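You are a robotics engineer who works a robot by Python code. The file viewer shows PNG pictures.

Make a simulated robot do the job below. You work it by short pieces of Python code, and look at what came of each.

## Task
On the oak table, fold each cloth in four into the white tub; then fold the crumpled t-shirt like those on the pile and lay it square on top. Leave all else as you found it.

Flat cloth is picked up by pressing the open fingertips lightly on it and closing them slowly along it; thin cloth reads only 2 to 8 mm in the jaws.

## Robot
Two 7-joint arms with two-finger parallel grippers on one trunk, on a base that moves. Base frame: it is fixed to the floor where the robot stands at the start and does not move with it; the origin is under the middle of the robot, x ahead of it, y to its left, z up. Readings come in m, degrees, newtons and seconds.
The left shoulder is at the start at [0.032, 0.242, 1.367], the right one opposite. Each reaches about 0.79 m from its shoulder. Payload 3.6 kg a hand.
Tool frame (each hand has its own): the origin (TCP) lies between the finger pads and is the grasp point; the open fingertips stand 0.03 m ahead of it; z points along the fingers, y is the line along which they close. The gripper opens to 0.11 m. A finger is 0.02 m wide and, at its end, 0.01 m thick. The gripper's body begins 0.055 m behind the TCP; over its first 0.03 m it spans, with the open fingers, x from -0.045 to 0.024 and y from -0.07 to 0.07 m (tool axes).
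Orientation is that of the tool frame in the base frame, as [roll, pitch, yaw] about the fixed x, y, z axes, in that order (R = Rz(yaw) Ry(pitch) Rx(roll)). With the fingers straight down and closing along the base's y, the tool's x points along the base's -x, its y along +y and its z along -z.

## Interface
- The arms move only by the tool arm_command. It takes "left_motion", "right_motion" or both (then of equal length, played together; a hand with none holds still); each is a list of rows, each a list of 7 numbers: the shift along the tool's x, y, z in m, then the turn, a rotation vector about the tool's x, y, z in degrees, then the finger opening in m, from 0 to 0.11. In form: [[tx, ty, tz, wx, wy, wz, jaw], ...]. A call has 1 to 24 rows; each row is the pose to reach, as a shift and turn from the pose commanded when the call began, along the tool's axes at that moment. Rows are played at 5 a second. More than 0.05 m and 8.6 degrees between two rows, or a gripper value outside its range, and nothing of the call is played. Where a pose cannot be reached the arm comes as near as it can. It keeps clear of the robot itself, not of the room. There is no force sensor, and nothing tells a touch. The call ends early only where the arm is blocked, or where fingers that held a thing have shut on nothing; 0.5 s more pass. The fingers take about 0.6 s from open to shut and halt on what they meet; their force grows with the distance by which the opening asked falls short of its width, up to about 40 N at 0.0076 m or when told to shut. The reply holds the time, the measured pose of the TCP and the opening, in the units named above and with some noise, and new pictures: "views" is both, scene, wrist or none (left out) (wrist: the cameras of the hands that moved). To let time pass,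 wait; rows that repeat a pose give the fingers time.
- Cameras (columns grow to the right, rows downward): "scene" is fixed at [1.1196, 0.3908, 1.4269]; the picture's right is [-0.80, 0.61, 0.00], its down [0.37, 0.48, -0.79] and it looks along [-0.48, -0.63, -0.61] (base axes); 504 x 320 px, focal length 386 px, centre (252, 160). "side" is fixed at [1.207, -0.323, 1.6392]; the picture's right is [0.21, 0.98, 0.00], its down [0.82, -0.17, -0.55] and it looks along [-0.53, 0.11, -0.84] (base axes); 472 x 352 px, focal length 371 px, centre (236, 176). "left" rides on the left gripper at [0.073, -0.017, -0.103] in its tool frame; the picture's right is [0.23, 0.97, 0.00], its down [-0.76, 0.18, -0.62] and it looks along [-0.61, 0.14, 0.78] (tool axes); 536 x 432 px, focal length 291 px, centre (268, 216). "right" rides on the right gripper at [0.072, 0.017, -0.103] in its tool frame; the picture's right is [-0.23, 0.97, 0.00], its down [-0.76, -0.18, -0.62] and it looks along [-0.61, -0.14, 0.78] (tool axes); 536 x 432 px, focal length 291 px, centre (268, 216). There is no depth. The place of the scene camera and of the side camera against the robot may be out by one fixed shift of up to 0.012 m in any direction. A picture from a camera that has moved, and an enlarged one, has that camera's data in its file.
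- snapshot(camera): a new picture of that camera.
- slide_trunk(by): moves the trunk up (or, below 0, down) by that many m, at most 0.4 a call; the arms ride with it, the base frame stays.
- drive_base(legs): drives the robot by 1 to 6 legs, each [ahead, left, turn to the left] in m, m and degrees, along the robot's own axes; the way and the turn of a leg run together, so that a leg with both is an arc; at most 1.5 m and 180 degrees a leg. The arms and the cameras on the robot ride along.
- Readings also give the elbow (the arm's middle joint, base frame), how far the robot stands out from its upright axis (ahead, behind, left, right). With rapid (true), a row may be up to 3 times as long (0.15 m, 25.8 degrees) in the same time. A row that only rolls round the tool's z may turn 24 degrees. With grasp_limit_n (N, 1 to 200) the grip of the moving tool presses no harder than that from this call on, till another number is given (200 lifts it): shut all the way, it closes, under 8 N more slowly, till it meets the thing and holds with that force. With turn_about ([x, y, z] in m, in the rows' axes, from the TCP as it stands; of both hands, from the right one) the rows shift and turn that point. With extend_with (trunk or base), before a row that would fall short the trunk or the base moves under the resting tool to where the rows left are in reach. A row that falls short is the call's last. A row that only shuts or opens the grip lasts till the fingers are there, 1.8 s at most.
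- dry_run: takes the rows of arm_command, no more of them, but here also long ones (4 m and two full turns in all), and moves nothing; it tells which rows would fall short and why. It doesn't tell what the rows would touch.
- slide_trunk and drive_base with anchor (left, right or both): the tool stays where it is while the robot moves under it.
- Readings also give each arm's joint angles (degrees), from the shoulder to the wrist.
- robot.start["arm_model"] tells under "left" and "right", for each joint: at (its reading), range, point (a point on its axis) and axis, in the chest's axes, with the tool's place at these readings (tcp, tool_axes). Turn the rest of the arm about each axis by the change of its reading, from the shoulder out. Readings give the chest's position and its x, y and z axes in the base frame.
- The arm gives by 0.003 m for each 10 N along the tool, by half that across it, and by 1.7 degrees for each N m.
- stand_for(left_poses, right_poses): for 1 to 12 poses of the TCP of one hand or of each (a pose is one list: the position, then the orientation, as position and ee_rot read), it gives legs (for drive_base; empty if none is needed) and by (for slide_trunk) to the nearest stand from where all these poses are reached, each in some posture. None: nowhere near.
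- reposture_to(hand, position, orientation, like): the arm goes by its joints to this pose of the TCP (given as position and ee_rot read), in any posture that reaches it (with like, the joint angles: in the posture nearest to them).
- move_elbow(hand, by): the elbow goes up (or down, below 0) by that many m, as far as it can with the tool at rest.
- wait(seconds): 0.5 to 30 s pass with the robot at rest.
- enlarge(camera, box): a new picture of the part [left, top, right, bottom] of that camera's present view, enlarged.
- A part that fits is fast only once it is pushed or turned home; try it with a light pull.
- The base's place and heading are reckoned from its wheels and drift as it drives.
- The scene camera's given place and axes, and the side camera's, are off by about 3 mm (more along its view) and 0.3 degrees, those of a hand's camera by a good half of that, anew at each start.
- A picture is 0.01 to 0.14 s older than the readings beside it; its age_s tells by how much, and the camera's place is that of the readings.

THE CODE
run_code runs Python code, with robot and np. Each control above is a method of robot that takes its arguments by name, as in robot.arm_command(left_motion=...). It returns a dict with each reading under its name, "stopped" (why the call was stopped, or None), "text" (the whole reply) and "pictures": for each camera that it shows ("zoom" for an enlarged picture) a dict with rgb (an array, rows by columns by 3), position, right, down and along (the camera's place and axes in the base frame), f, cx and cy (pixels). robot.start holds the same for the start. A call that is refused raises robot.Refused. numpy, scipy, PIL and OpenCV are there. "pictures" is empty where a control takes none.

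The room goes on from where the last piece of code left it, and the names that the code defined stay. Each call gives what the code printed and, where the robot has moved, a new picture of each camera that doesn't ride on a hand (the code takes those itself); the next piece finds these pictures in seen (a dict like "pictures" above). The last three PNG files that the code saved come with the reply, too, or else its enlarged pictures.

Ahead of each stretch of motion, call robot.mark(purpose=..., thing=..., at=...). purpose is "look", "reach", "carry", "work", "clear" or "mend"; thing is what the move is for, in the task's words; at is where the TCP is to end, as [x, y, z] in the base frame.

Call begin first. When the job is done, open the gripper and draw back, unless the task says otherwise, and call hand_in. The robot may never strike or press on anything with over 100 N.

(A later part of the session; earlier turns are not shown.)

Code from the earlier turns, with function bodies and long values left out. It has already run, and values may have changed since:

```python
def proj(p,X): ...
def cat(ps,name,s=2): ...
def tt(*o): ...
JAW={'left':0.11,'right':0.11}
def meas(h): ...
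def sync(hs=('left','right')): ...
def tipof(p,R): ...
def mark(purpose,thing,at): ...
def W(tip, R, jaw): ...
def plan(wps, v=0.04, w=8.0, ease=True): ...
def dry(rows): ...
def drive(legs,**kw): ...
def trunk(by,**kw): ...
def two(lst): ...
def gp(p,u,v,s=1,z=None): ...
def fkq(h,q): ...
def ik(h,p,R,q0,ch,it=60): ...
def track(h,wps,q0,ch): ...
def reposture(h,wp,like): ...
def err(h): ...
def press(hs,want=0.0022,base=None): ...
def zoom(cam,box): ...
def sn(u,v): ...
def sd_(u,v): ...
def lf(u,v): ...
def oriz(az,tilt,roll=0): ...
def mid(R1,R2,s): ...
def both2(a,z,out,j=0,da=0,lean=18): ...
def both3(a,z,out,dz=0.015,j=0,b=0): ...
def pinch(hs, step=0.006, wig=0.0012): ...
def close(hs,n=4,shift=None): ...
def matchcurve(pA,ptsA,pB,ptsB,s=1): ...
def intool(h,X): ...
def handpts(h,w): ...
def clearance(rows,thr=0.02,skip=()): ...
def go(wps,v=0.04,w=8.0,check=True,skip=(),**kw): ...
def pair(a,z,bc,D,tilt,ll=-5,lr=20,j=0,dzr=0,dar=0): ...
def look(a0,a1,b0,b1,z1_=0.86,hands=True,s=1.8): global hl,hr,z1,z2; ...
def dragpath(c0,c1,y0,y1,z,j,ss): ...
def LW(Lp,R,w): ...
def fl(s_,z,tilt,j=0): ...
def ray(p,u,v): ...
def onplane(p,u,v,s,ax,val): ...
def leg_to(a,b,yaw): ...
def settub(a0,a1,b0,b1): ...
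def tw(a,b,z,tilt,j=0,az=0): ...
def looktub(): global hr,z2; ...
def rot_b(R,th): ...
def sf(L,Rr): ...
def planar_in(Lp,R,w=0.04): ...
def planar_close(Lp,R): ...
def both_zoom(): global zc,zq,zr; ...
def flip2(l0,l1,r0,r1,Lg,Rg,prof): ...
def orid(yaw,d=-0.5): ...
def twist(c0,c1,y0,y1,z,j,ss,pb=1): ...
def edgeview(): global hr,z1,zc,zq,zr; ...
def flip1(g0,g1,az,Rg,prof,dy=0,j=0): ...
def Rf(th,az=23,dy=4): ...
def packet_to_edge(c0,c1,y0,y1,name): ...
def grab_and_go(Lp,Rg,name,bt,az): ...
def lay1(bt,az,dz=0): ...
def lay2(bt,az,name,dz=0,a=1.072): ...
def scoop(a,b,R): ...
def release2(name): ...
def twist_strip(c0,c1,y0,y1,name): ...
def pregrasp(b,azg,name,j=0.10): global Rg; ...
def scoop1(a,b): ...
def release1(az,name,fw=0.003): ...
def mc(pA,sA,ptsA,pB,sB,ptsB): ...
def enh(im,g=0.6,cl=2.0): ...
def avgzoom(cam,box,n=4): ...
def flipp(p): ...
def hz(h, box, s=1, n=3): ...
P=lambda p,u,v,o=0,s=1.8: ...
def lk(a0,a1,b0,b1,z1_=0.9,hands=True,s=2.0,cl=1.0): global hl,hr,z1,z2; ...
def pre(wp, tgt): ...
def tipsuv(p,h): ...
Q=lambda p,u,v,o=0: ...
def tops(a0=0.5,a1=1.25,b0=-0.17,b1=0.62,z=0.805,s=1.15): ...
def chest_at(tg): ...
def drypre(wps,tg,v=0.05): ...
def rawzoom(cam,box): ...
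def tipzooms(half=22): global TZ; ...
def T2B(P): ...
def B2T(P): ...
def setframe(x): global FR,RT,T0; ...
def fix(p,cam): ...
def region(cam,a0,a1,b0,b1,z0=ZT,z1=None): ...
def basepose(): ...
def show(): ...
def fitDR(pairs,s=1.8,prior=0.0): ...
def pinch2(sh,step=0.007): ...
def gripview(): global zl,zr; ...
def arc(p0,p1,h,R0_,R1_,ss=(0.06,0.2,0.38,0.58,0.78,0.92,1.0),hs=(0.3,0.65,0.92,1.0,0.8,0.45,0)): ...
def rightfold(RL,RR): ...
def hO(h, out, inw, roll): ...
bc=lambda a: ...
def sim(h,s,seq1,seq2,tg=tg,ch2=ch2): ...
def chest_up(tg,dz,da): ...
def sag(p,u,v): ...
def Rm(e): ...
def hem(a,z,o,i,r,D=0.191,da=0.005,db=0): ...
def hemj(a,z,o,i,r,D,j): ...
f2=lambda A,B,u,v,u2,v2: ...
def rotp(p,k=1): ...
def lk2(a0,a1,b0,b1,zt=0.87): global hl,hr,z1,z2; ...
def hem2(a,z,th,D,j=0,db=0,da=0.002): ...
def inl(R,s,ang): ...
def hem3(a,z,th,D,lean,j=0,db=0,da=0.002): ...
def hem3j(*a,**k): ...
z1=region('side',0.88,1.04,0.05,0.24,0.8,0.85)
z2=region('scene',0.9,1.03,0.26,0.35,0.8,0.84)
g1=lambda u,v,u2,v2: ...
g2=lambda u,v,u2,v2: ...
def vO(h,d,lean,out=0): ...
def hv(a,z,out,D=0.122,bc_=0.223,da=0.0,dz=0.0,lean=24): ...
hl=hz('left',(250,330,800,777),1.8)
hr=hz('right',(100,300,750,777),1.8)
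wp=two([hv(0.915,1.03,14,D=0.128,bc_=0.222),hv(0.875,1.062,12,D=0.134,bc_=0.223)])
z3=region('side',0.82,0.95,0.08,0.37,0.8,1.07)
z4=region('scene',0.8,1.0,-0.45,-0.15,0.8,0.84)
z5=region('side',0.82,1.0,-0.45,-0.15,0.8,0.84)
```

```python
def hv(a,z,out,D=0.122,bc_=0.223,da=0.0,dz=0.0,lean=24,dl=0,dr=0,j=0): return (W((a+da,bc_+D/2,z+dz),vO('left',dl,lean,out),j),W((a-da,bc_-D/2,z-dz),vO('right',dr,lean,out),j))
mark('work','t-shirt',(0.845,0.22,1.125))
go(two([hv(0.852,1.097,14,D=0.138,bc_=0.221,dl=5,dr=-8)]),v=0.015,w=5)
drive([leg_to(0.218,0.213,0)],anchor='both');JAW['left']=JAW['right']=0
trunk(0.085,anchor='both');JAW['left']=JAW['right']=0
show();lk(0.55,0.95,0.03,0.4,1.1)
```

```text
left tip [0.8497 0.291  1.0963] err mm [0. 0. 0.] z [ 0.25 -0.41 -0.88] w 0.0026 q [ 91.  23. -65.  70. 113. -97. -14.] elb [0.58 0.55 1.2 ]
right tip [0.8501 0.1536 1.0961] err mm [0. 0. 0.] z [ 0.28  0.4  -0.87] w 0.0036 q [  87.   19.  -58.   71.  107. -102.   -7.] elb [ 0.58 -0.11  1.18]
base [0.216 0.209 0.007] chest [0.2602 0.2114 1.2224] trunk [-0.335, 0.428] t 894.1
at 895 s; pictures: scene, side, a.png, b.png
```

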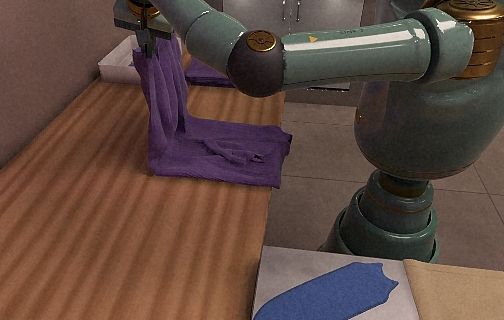

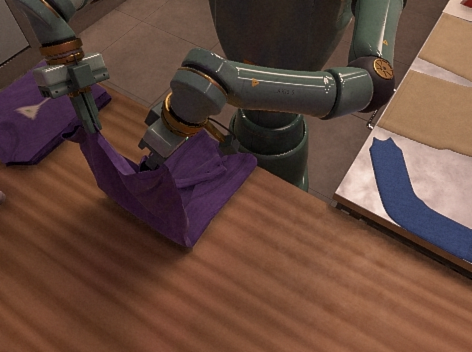

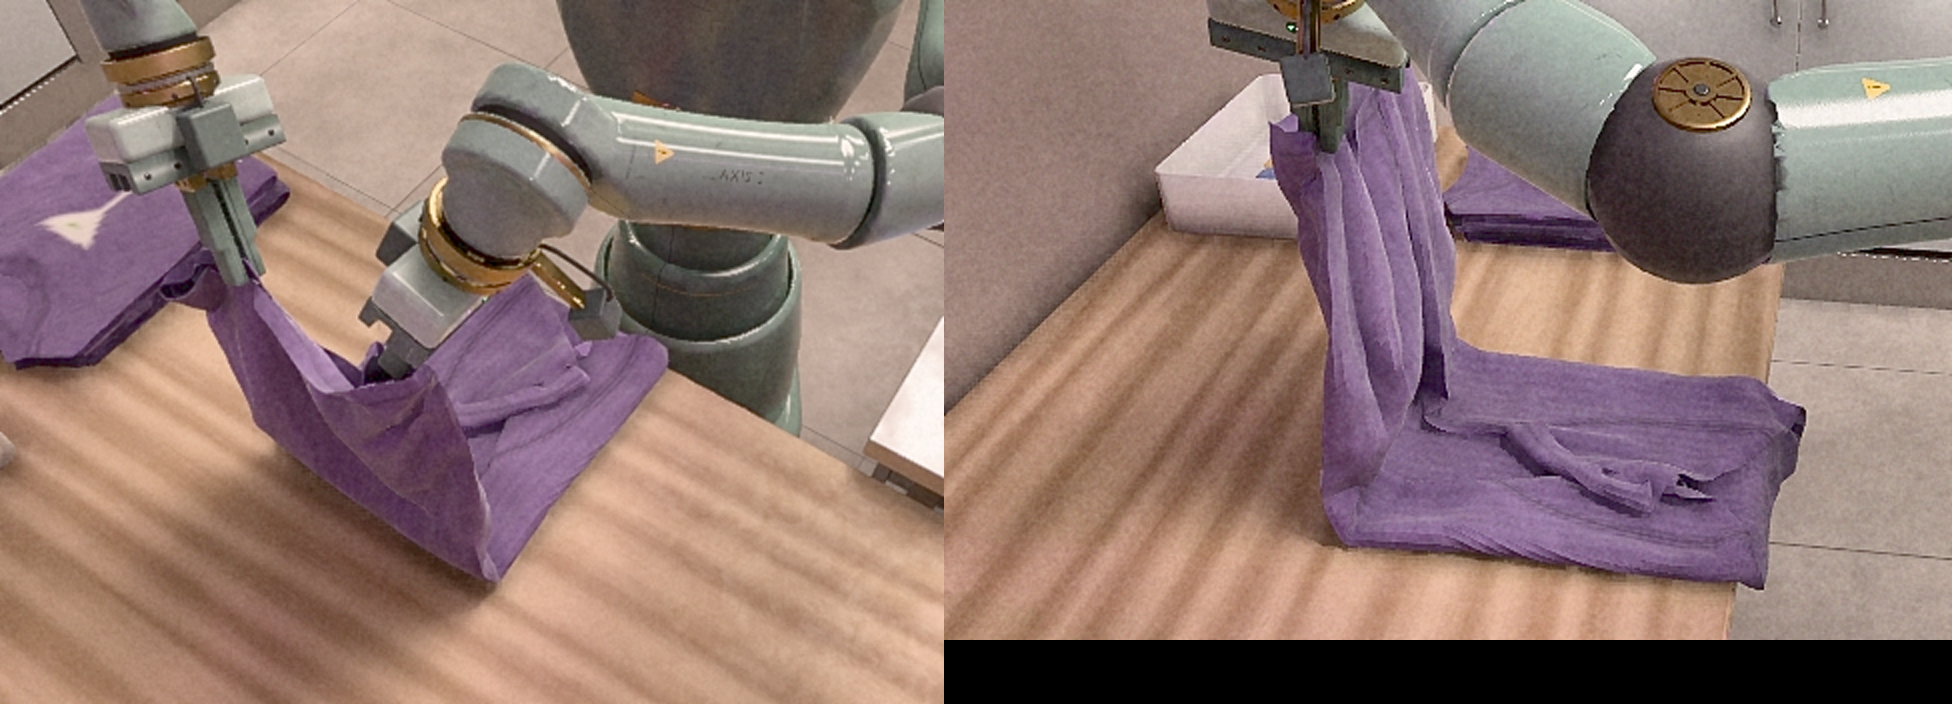

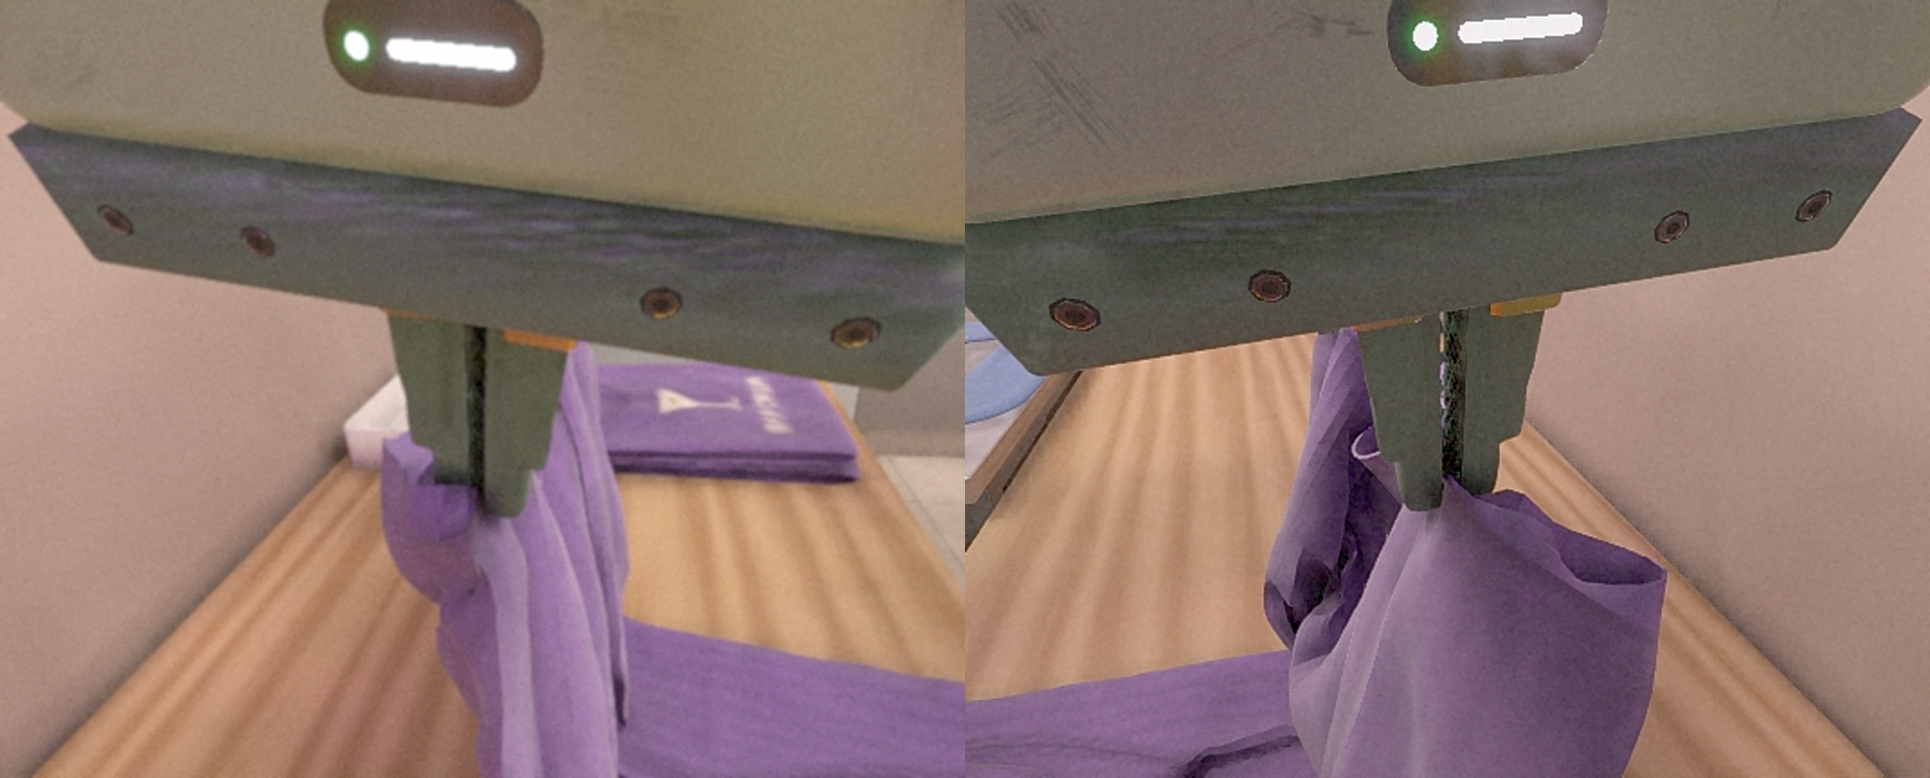

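```python
z4=region('scene',0.76,0.93,0.1,0.36,0.8,1.1)
z3=region('side',0.8,0.92,0.08,0.37,0.8,1.1)
print('left foot',tt(P(z1,497,581,0,2),P(z2,1338,542,944,2)))
tipzooms()
cat([enh(z4['rgb'],0.55,1.5),enh(z3['rgb'],0.55,1.5)],'c.png',2.0)
```

```text
left foot (array([0.8633, 0.3476, 0.8083]), array([0.003, 0.003]))
at 895 s; pictures: a.png, b.png, c.png
```

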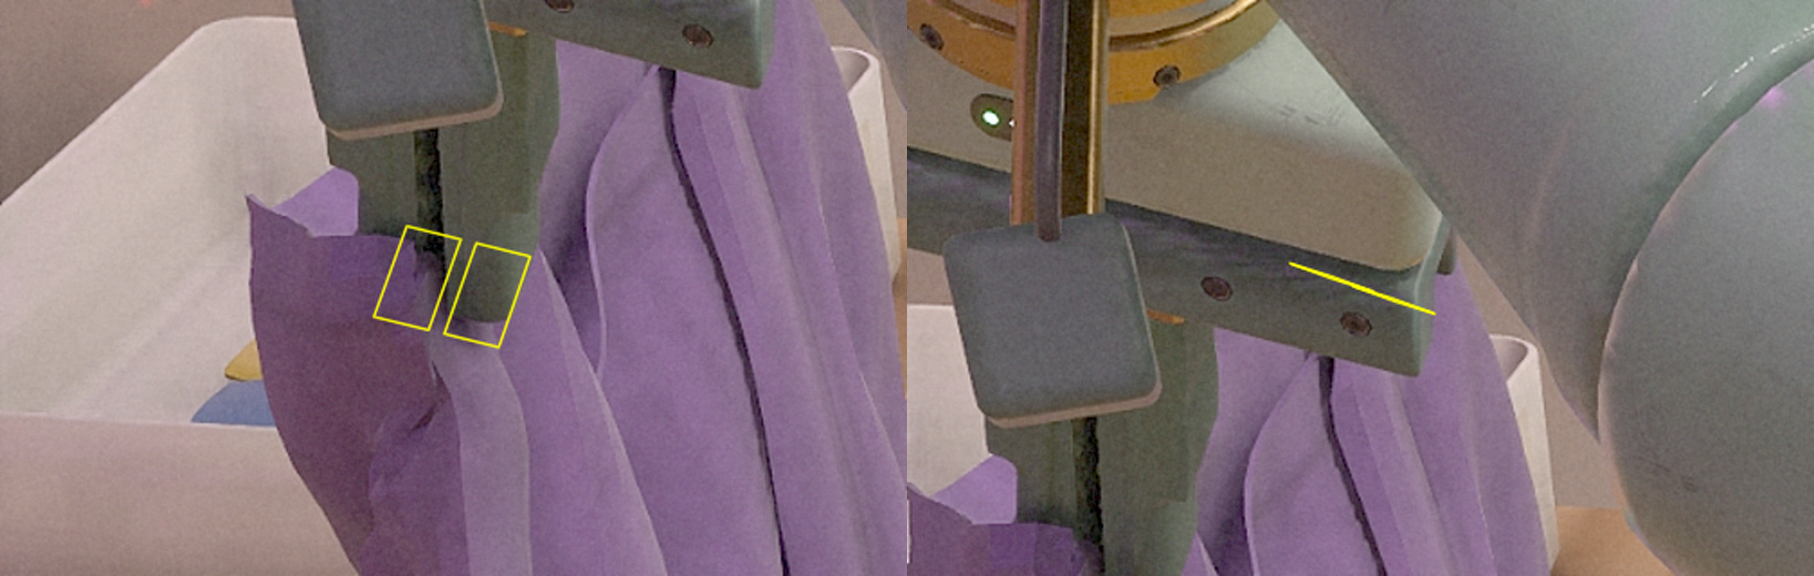

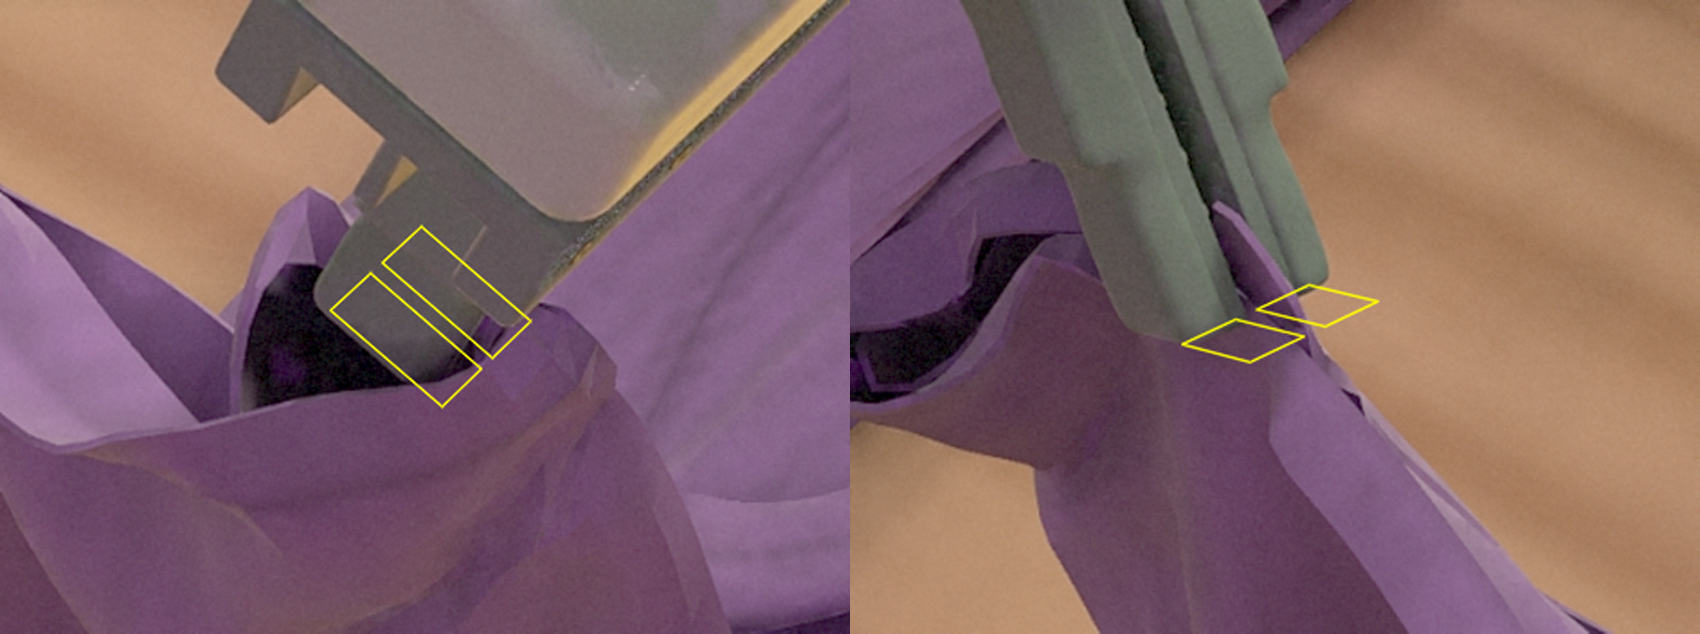

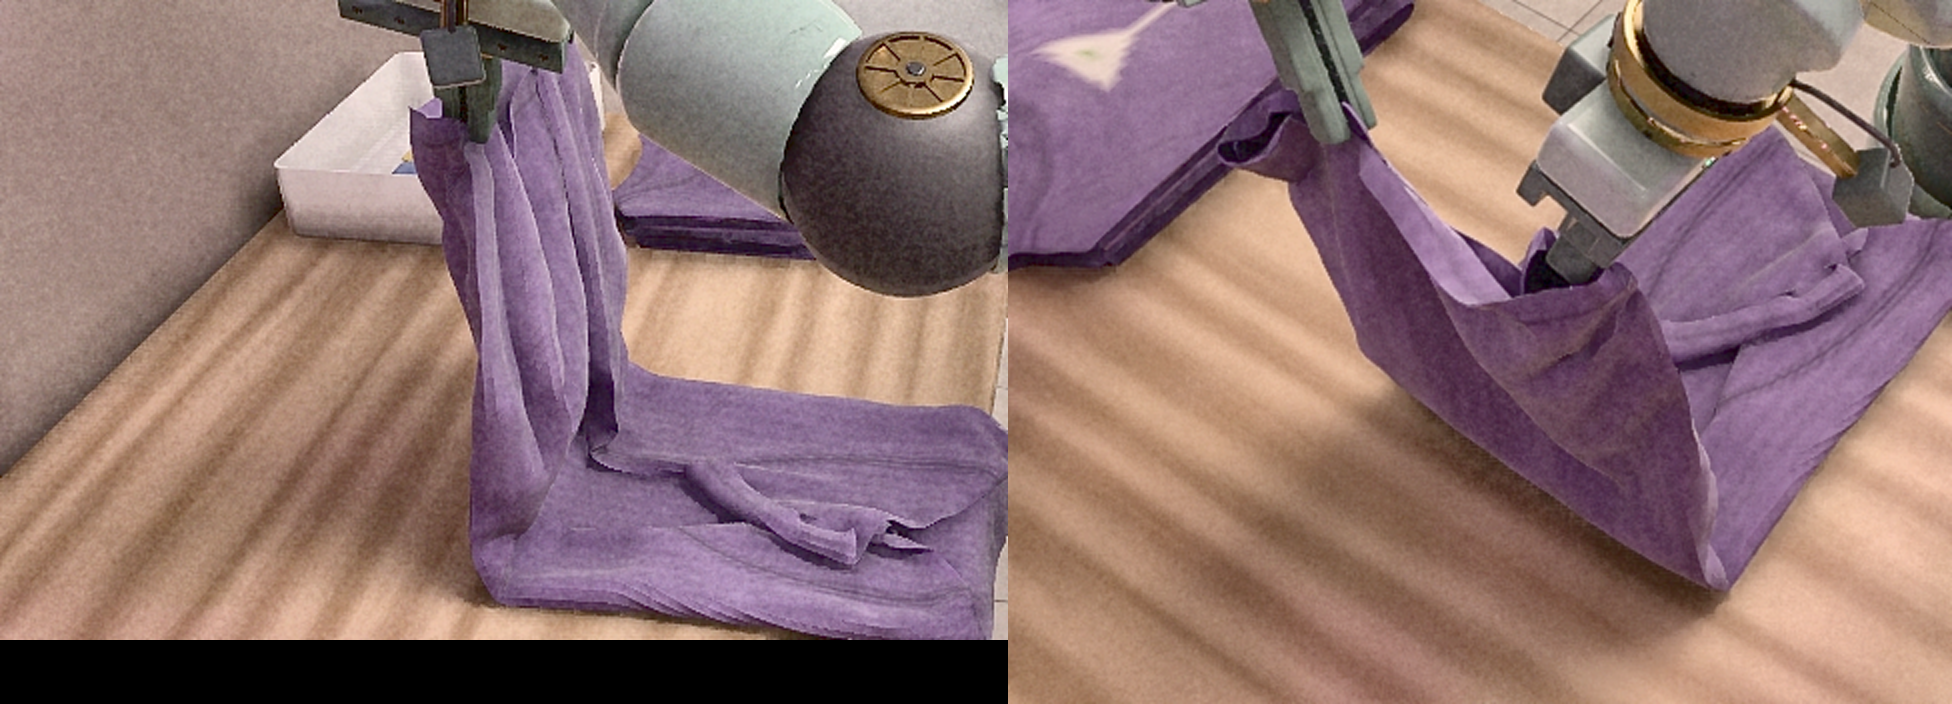

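```python
fitDR([(0,(472,340),(476,325)),(3,(1215,353),(1160,338)),(2,(385,358),(362,347))],prior=0.5);sync();JAW['left']=JAW['right']=0
show()
mark('work','t-shirt',(0.69,0.23,0.975))
wp=two([hv(0.825,1.072,22,D=0.15,bc_=0.228,dl=6,dr=-10),hv(0.765,1.008,33,D=0.158,bc_=0.234,dl=6,dr=-10),hv(0.708,0.95,45,D=0.158,bc_=0.236,dl=6,dr=-10)])
rest=two([hv(0.645,0.89,58,D=0.152,bc_=0.234,dl=4,dr=-6),hv(0.6,0.855,68,D=0.148,bc_=0.233,dl=2,dr=-3),hv(0.572,0.835,72,D=0.146,bc_=0.233)])
print(dry(plan({h:wp[h]+rest[h] for h in wp},0.025,5))[:300])
go(wp,v=0.02,w=5)
show();lk(0.52,0.9,0.03,0.4,0.97)
```

```text
FR [0.0034 0.0028 2.9542] res mm [-0.3  0.2 -0.4 -3.3  0.5  2.5 -0.5  1. ]
left tip [0.8513 0.285  1.0963] err mm [0. 0. 0.] z [ 0.25 -0.41 -0.88] w 0.0026 q [ 91.  23. -65.  70. 113. -97. -14.] elb [0.58 0.55 1.2 ]
right tip [0.8506 0.1476 1.0961] err mm [0. 0. 0.] z [ 0.28  0.4  -0.87] w 0.0036 q [  87.   19.  -58.   71.  107. -102.   -7.] elb [ 0.58 -0.11  1.18]
base [ 0.217  0.208 -0.454] chest [0.2612 0.2101 1.2224] trunk [-0.335, 0.428] t 894.1
every row is in reach
left tip [0.7081 0.3156 0.9508] err mm [0.1 0.6 0.8] z [ 0.67 -0.41 -0.62] w 0.0026 q [ 52.  50. -68. 129.  41. -69.   6.] elb [0.45 0.67 1.07]
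right tip [0.7078 0.1565 0.9506] err mm [-0.2 -0.4  0.7] z [ 0.7  0.4 -0.6] w 0.0033 q [ 49.  37. -66. 126.  38. -79.  12.] elb [ 0.46 -0.2   1.03]
base [ 0.217  0.208 -0.454] chest [0.2611 0.2101 1.2225] trunk [-0.335, 0.428] t 897.9
at 899 s; pictures: scene, side, a.png, b.png
```

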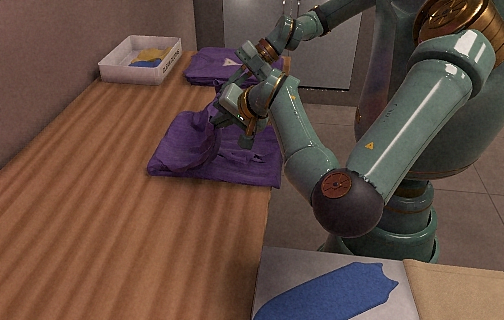

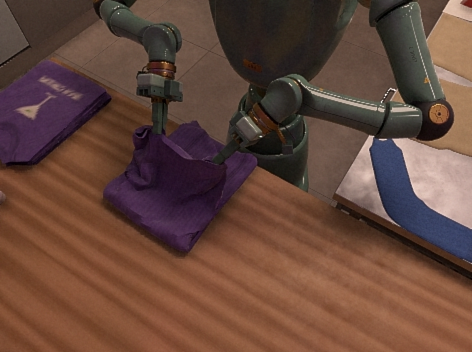

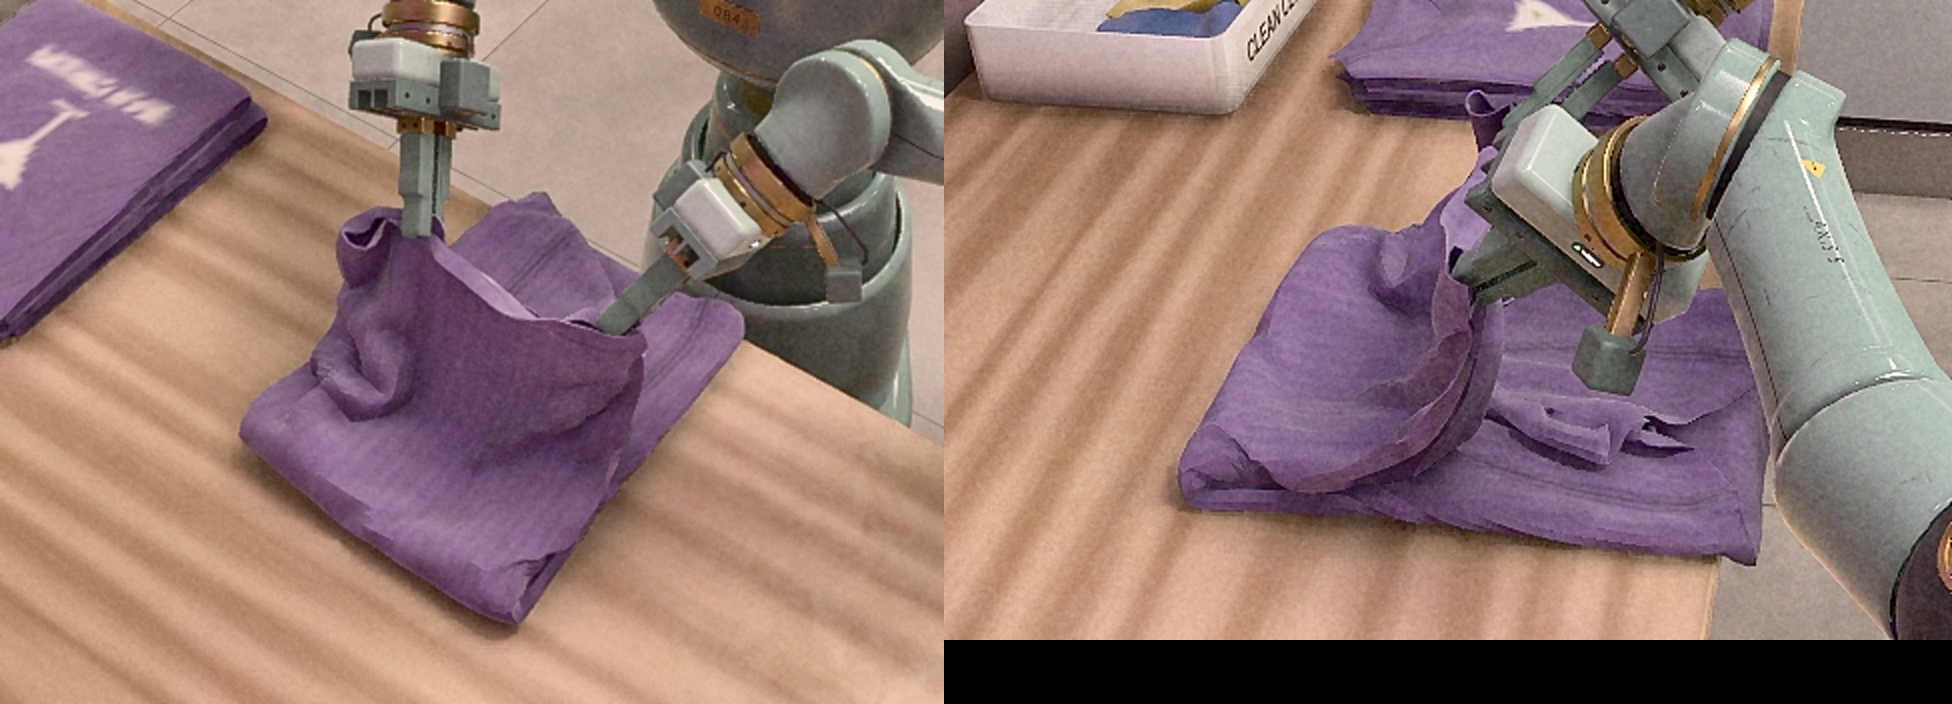

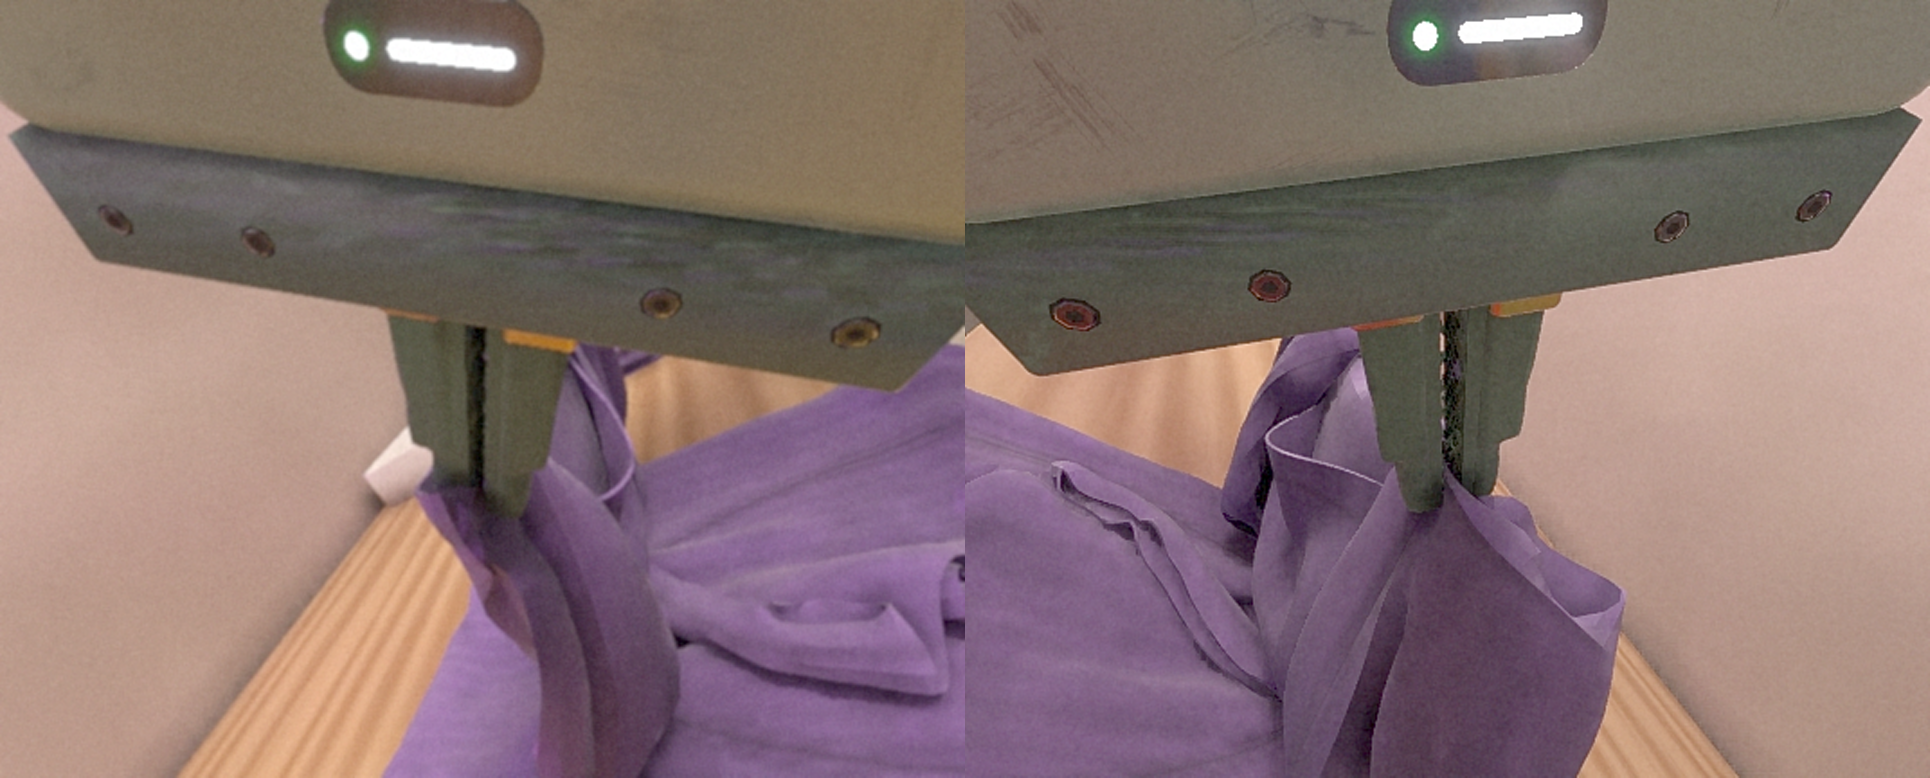

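```python
z4=region('scene',0.68,0.88,0.05,0.36,0.8,0.96)
z3=region('side',0.68,0.88,0.05,0.36,0.8,0.96)
cat([enh(z3['rgb'],0.55,1.5)],'a.png',3)
cat([enh(z4['rgb'],0.55,1.5)],'b.png',3)
print('R hem corner',tt(P(z1,343,238,0,2),P(z2,1468,97,944,2),P(hr,1622,595,965)))
print('L foot',tt(P(z1,518,620,0,2),P(z2,1182,497,944,2)))
print('R foot',gp(z1,241,432,2,0.815))
```

```text
R hem corner (array([0.749 , 0.1152, 0.9578]), array([0.0027, 0.0015, 0.0029]))
L foot (array([0.8756, 0.3475, 0.8117]), array([0.0026, 0.0026]))
R foot [0.8693 0.0702 0.815 ]
at 899 s; pictures: a.png, b.png
```

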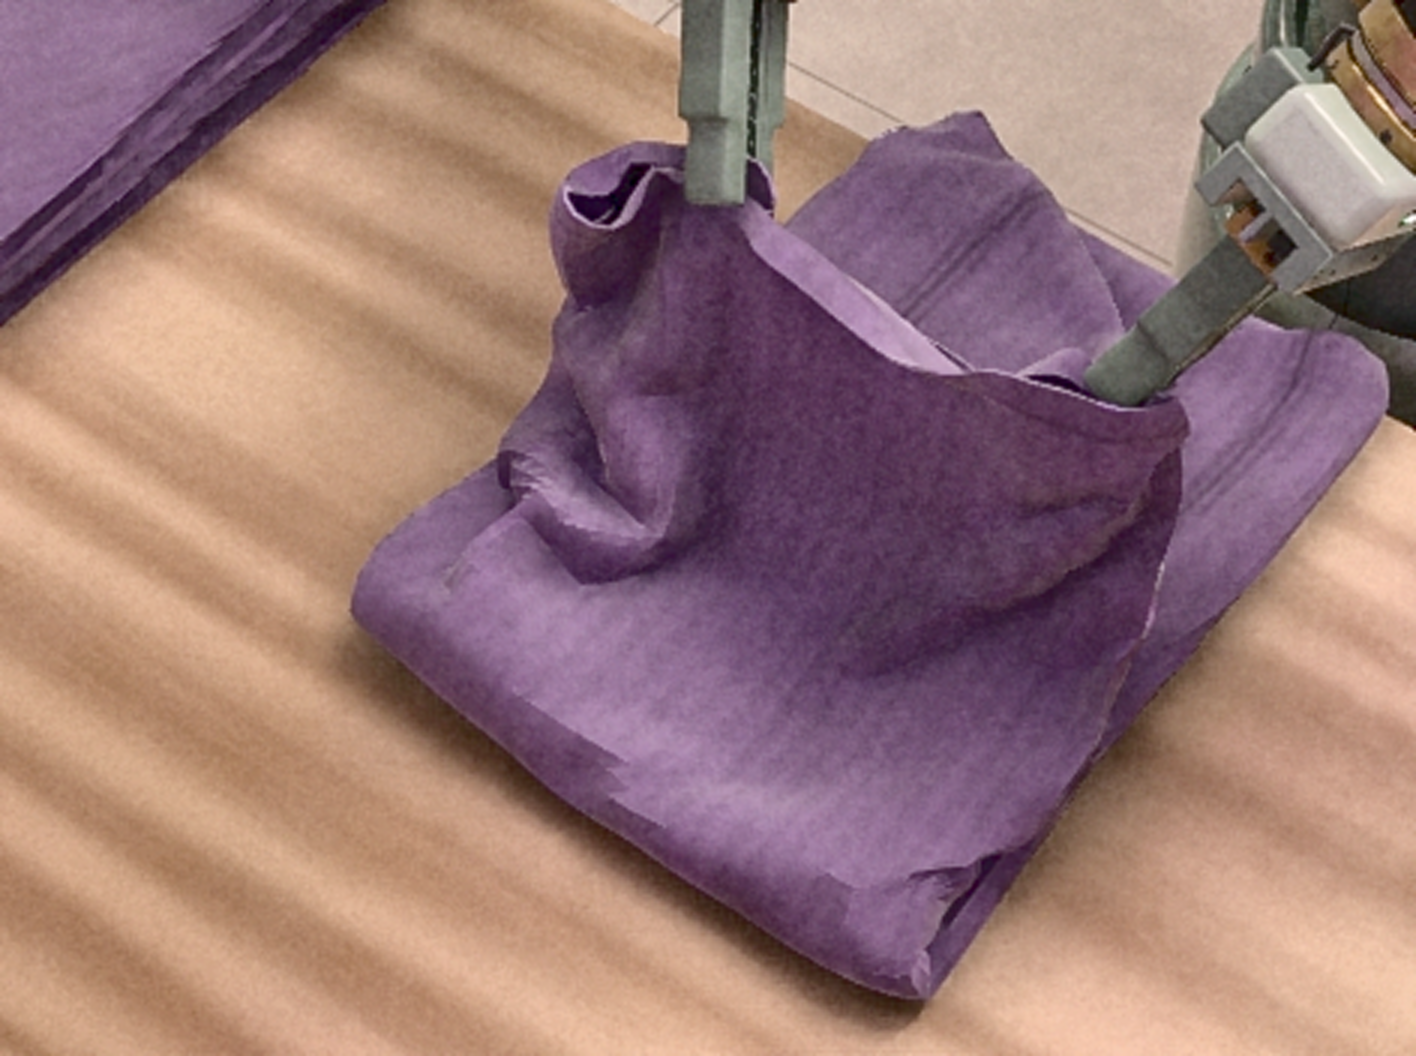

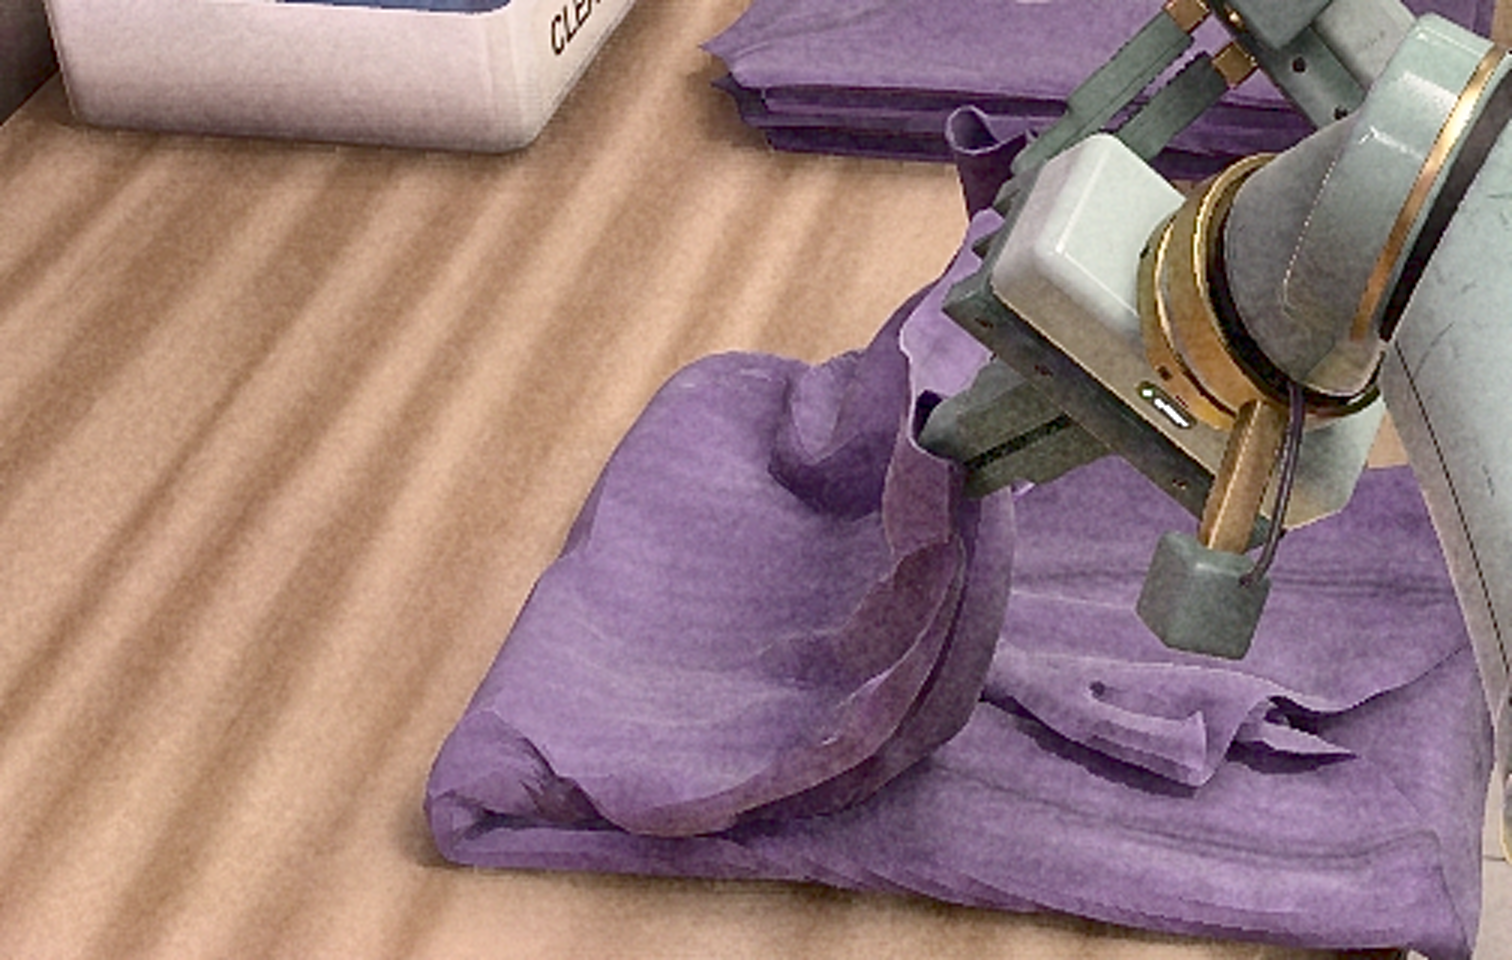

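```python
mark('work','t-shirt',(0.57,0.23,0.89))
wp=two([hv(0.665,0.94,52,D=0.158,bc_=0.234,dl=6,dr=-16),hv(0.625,0.915,59,D=0.156,bc_=0.232,dl=5,dr=-18),hv(0.595,0.885,65,D=0.154,bc_=0.232,dl=4,dr=-16)])
go(wp,v=0.015,w=4)
show();lk(0.52,0.9,0.03,0.4,0.9)
```

```text
left tip [0.5946 0.3092 0.8852] err mm [-0.4  0.2  0.2] z [ 0.84 -0.41 -0.36] w 0.0026 q [ 21.  51. -77. 134. -24. -64.  21.] elb [0.34 0.68 1.01]
right tip [0.5935 0.1554 0.8852] err mm [-1.5  0.3  0.2] z [ 0.87  0.39 -0.28] w 0.0033 q [ 19.  40. -77. 128. -31. -67.  31.] elb [ 0.34 -0.21  0.97]
base [ 0.217  0.208 -0.454] chest [0.2609 0.2102 1.2223] trunk [-0.335, 0.428] t 901.3
at 902 s; pictures: scene, side, a.png, b.png
```

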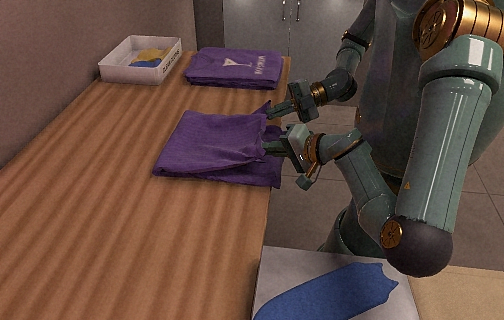

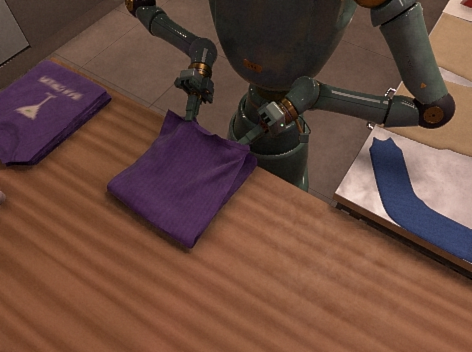

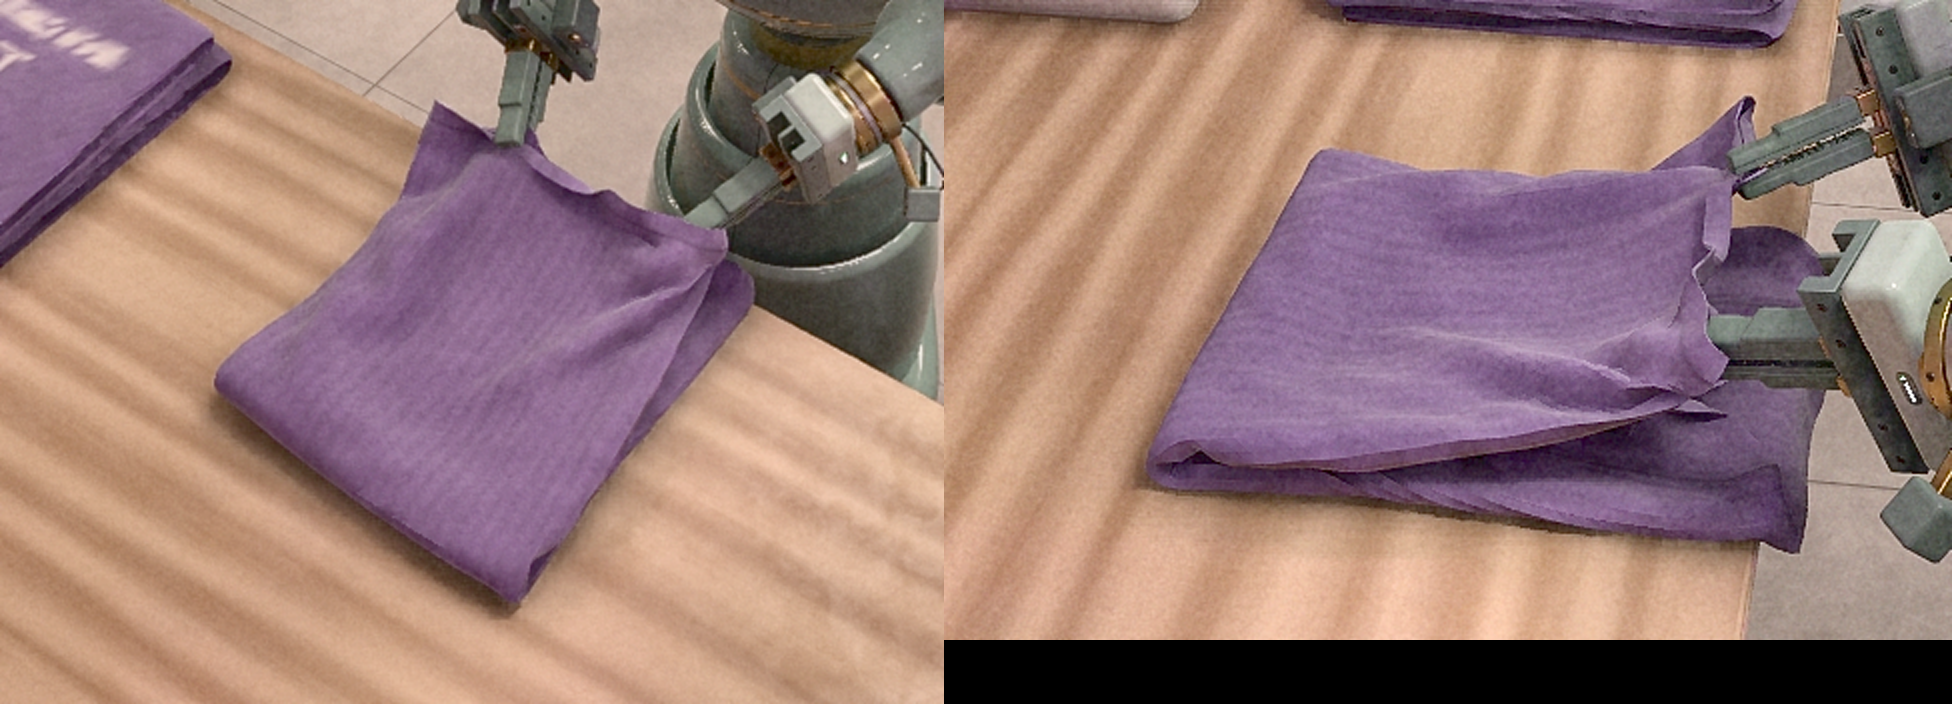

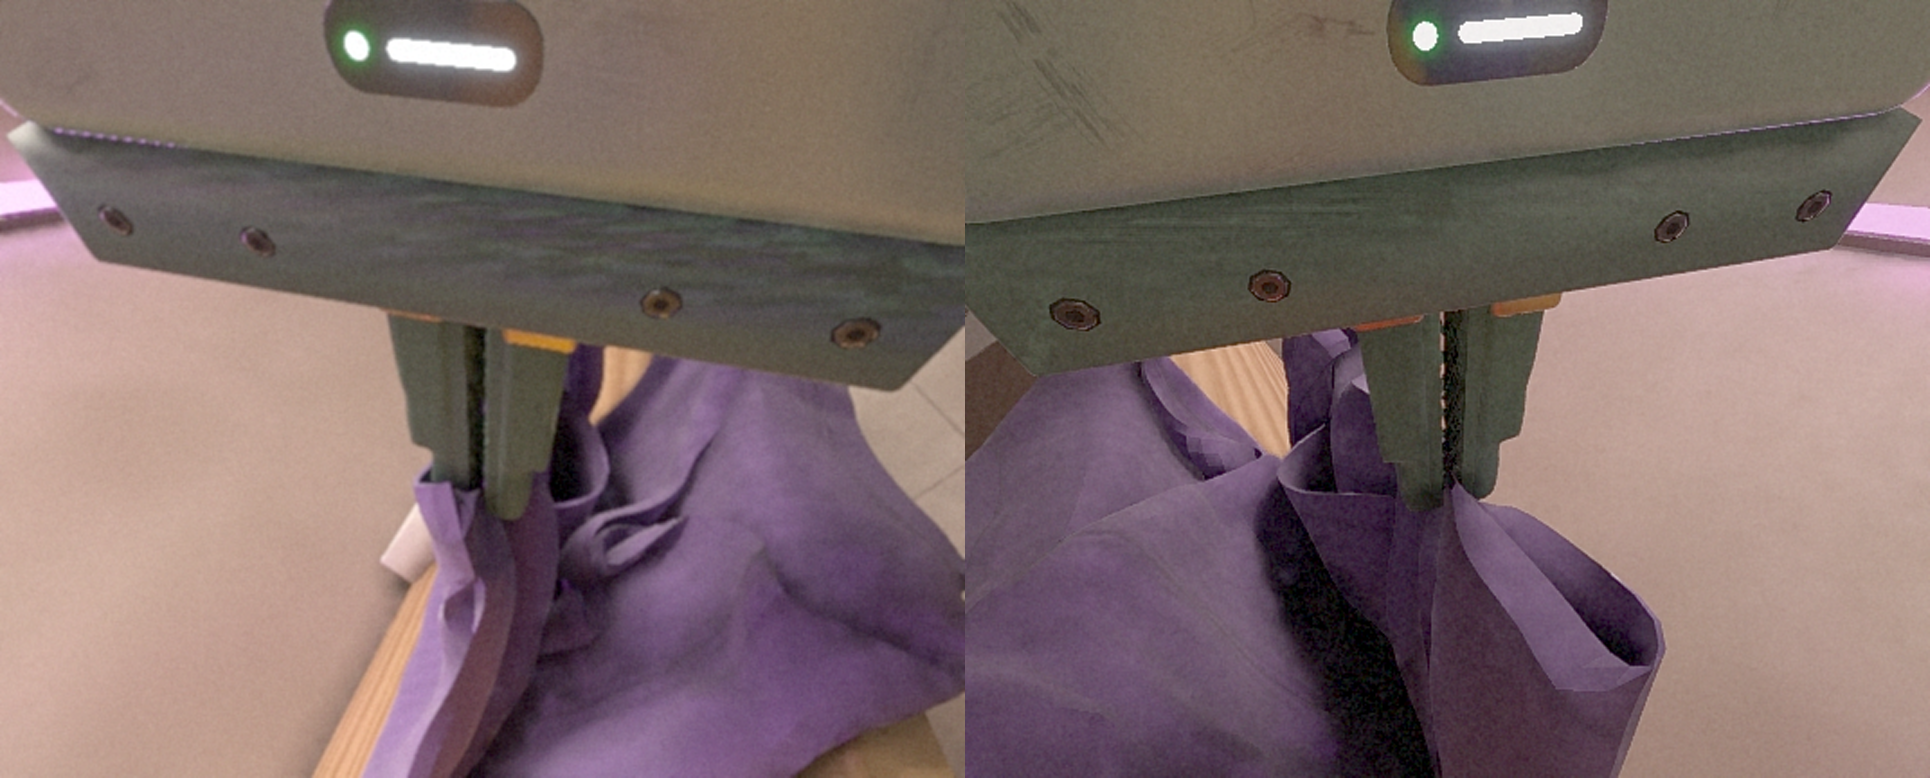

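```python
print('L foot',tt(P(z1,518,600,0,2),P(z2,1148,472,944,2)))
print('R foot',tt(P(z1,216,378,0,2),P(z2,1320,153,944,2)))
print('R hem corner',tt(P(z1,436,101,0,2),P(z2,1750,98,944,2)))
print('L hem corner',tt(P(z1,728,250,0,2),P(z2,1712,392,944,2)))
print('L shoulder',gp(z2,1798-944,550,2,0.795))
tops(0.48,0.98,-0.02,0.46,0.82,1.7)
```

```text
L foot (array([0.8643, 0.3484, 0.8126]), array([0.0015, 0.0015]))
R foot (array([0.8523, 0.0745, 0.8337]), array([0., 0.]))
R hem corner (array([0.5978, 0.0803, 0.8923]), array([0.0002, 0.0002]))
L hem corner (array([0.5893, 0.3364, 0.8804]), array([0.001, 0.001]))
L shoulder [0.5462 0.3446 0.795 ]
at 902 s; pictures: c.png
```

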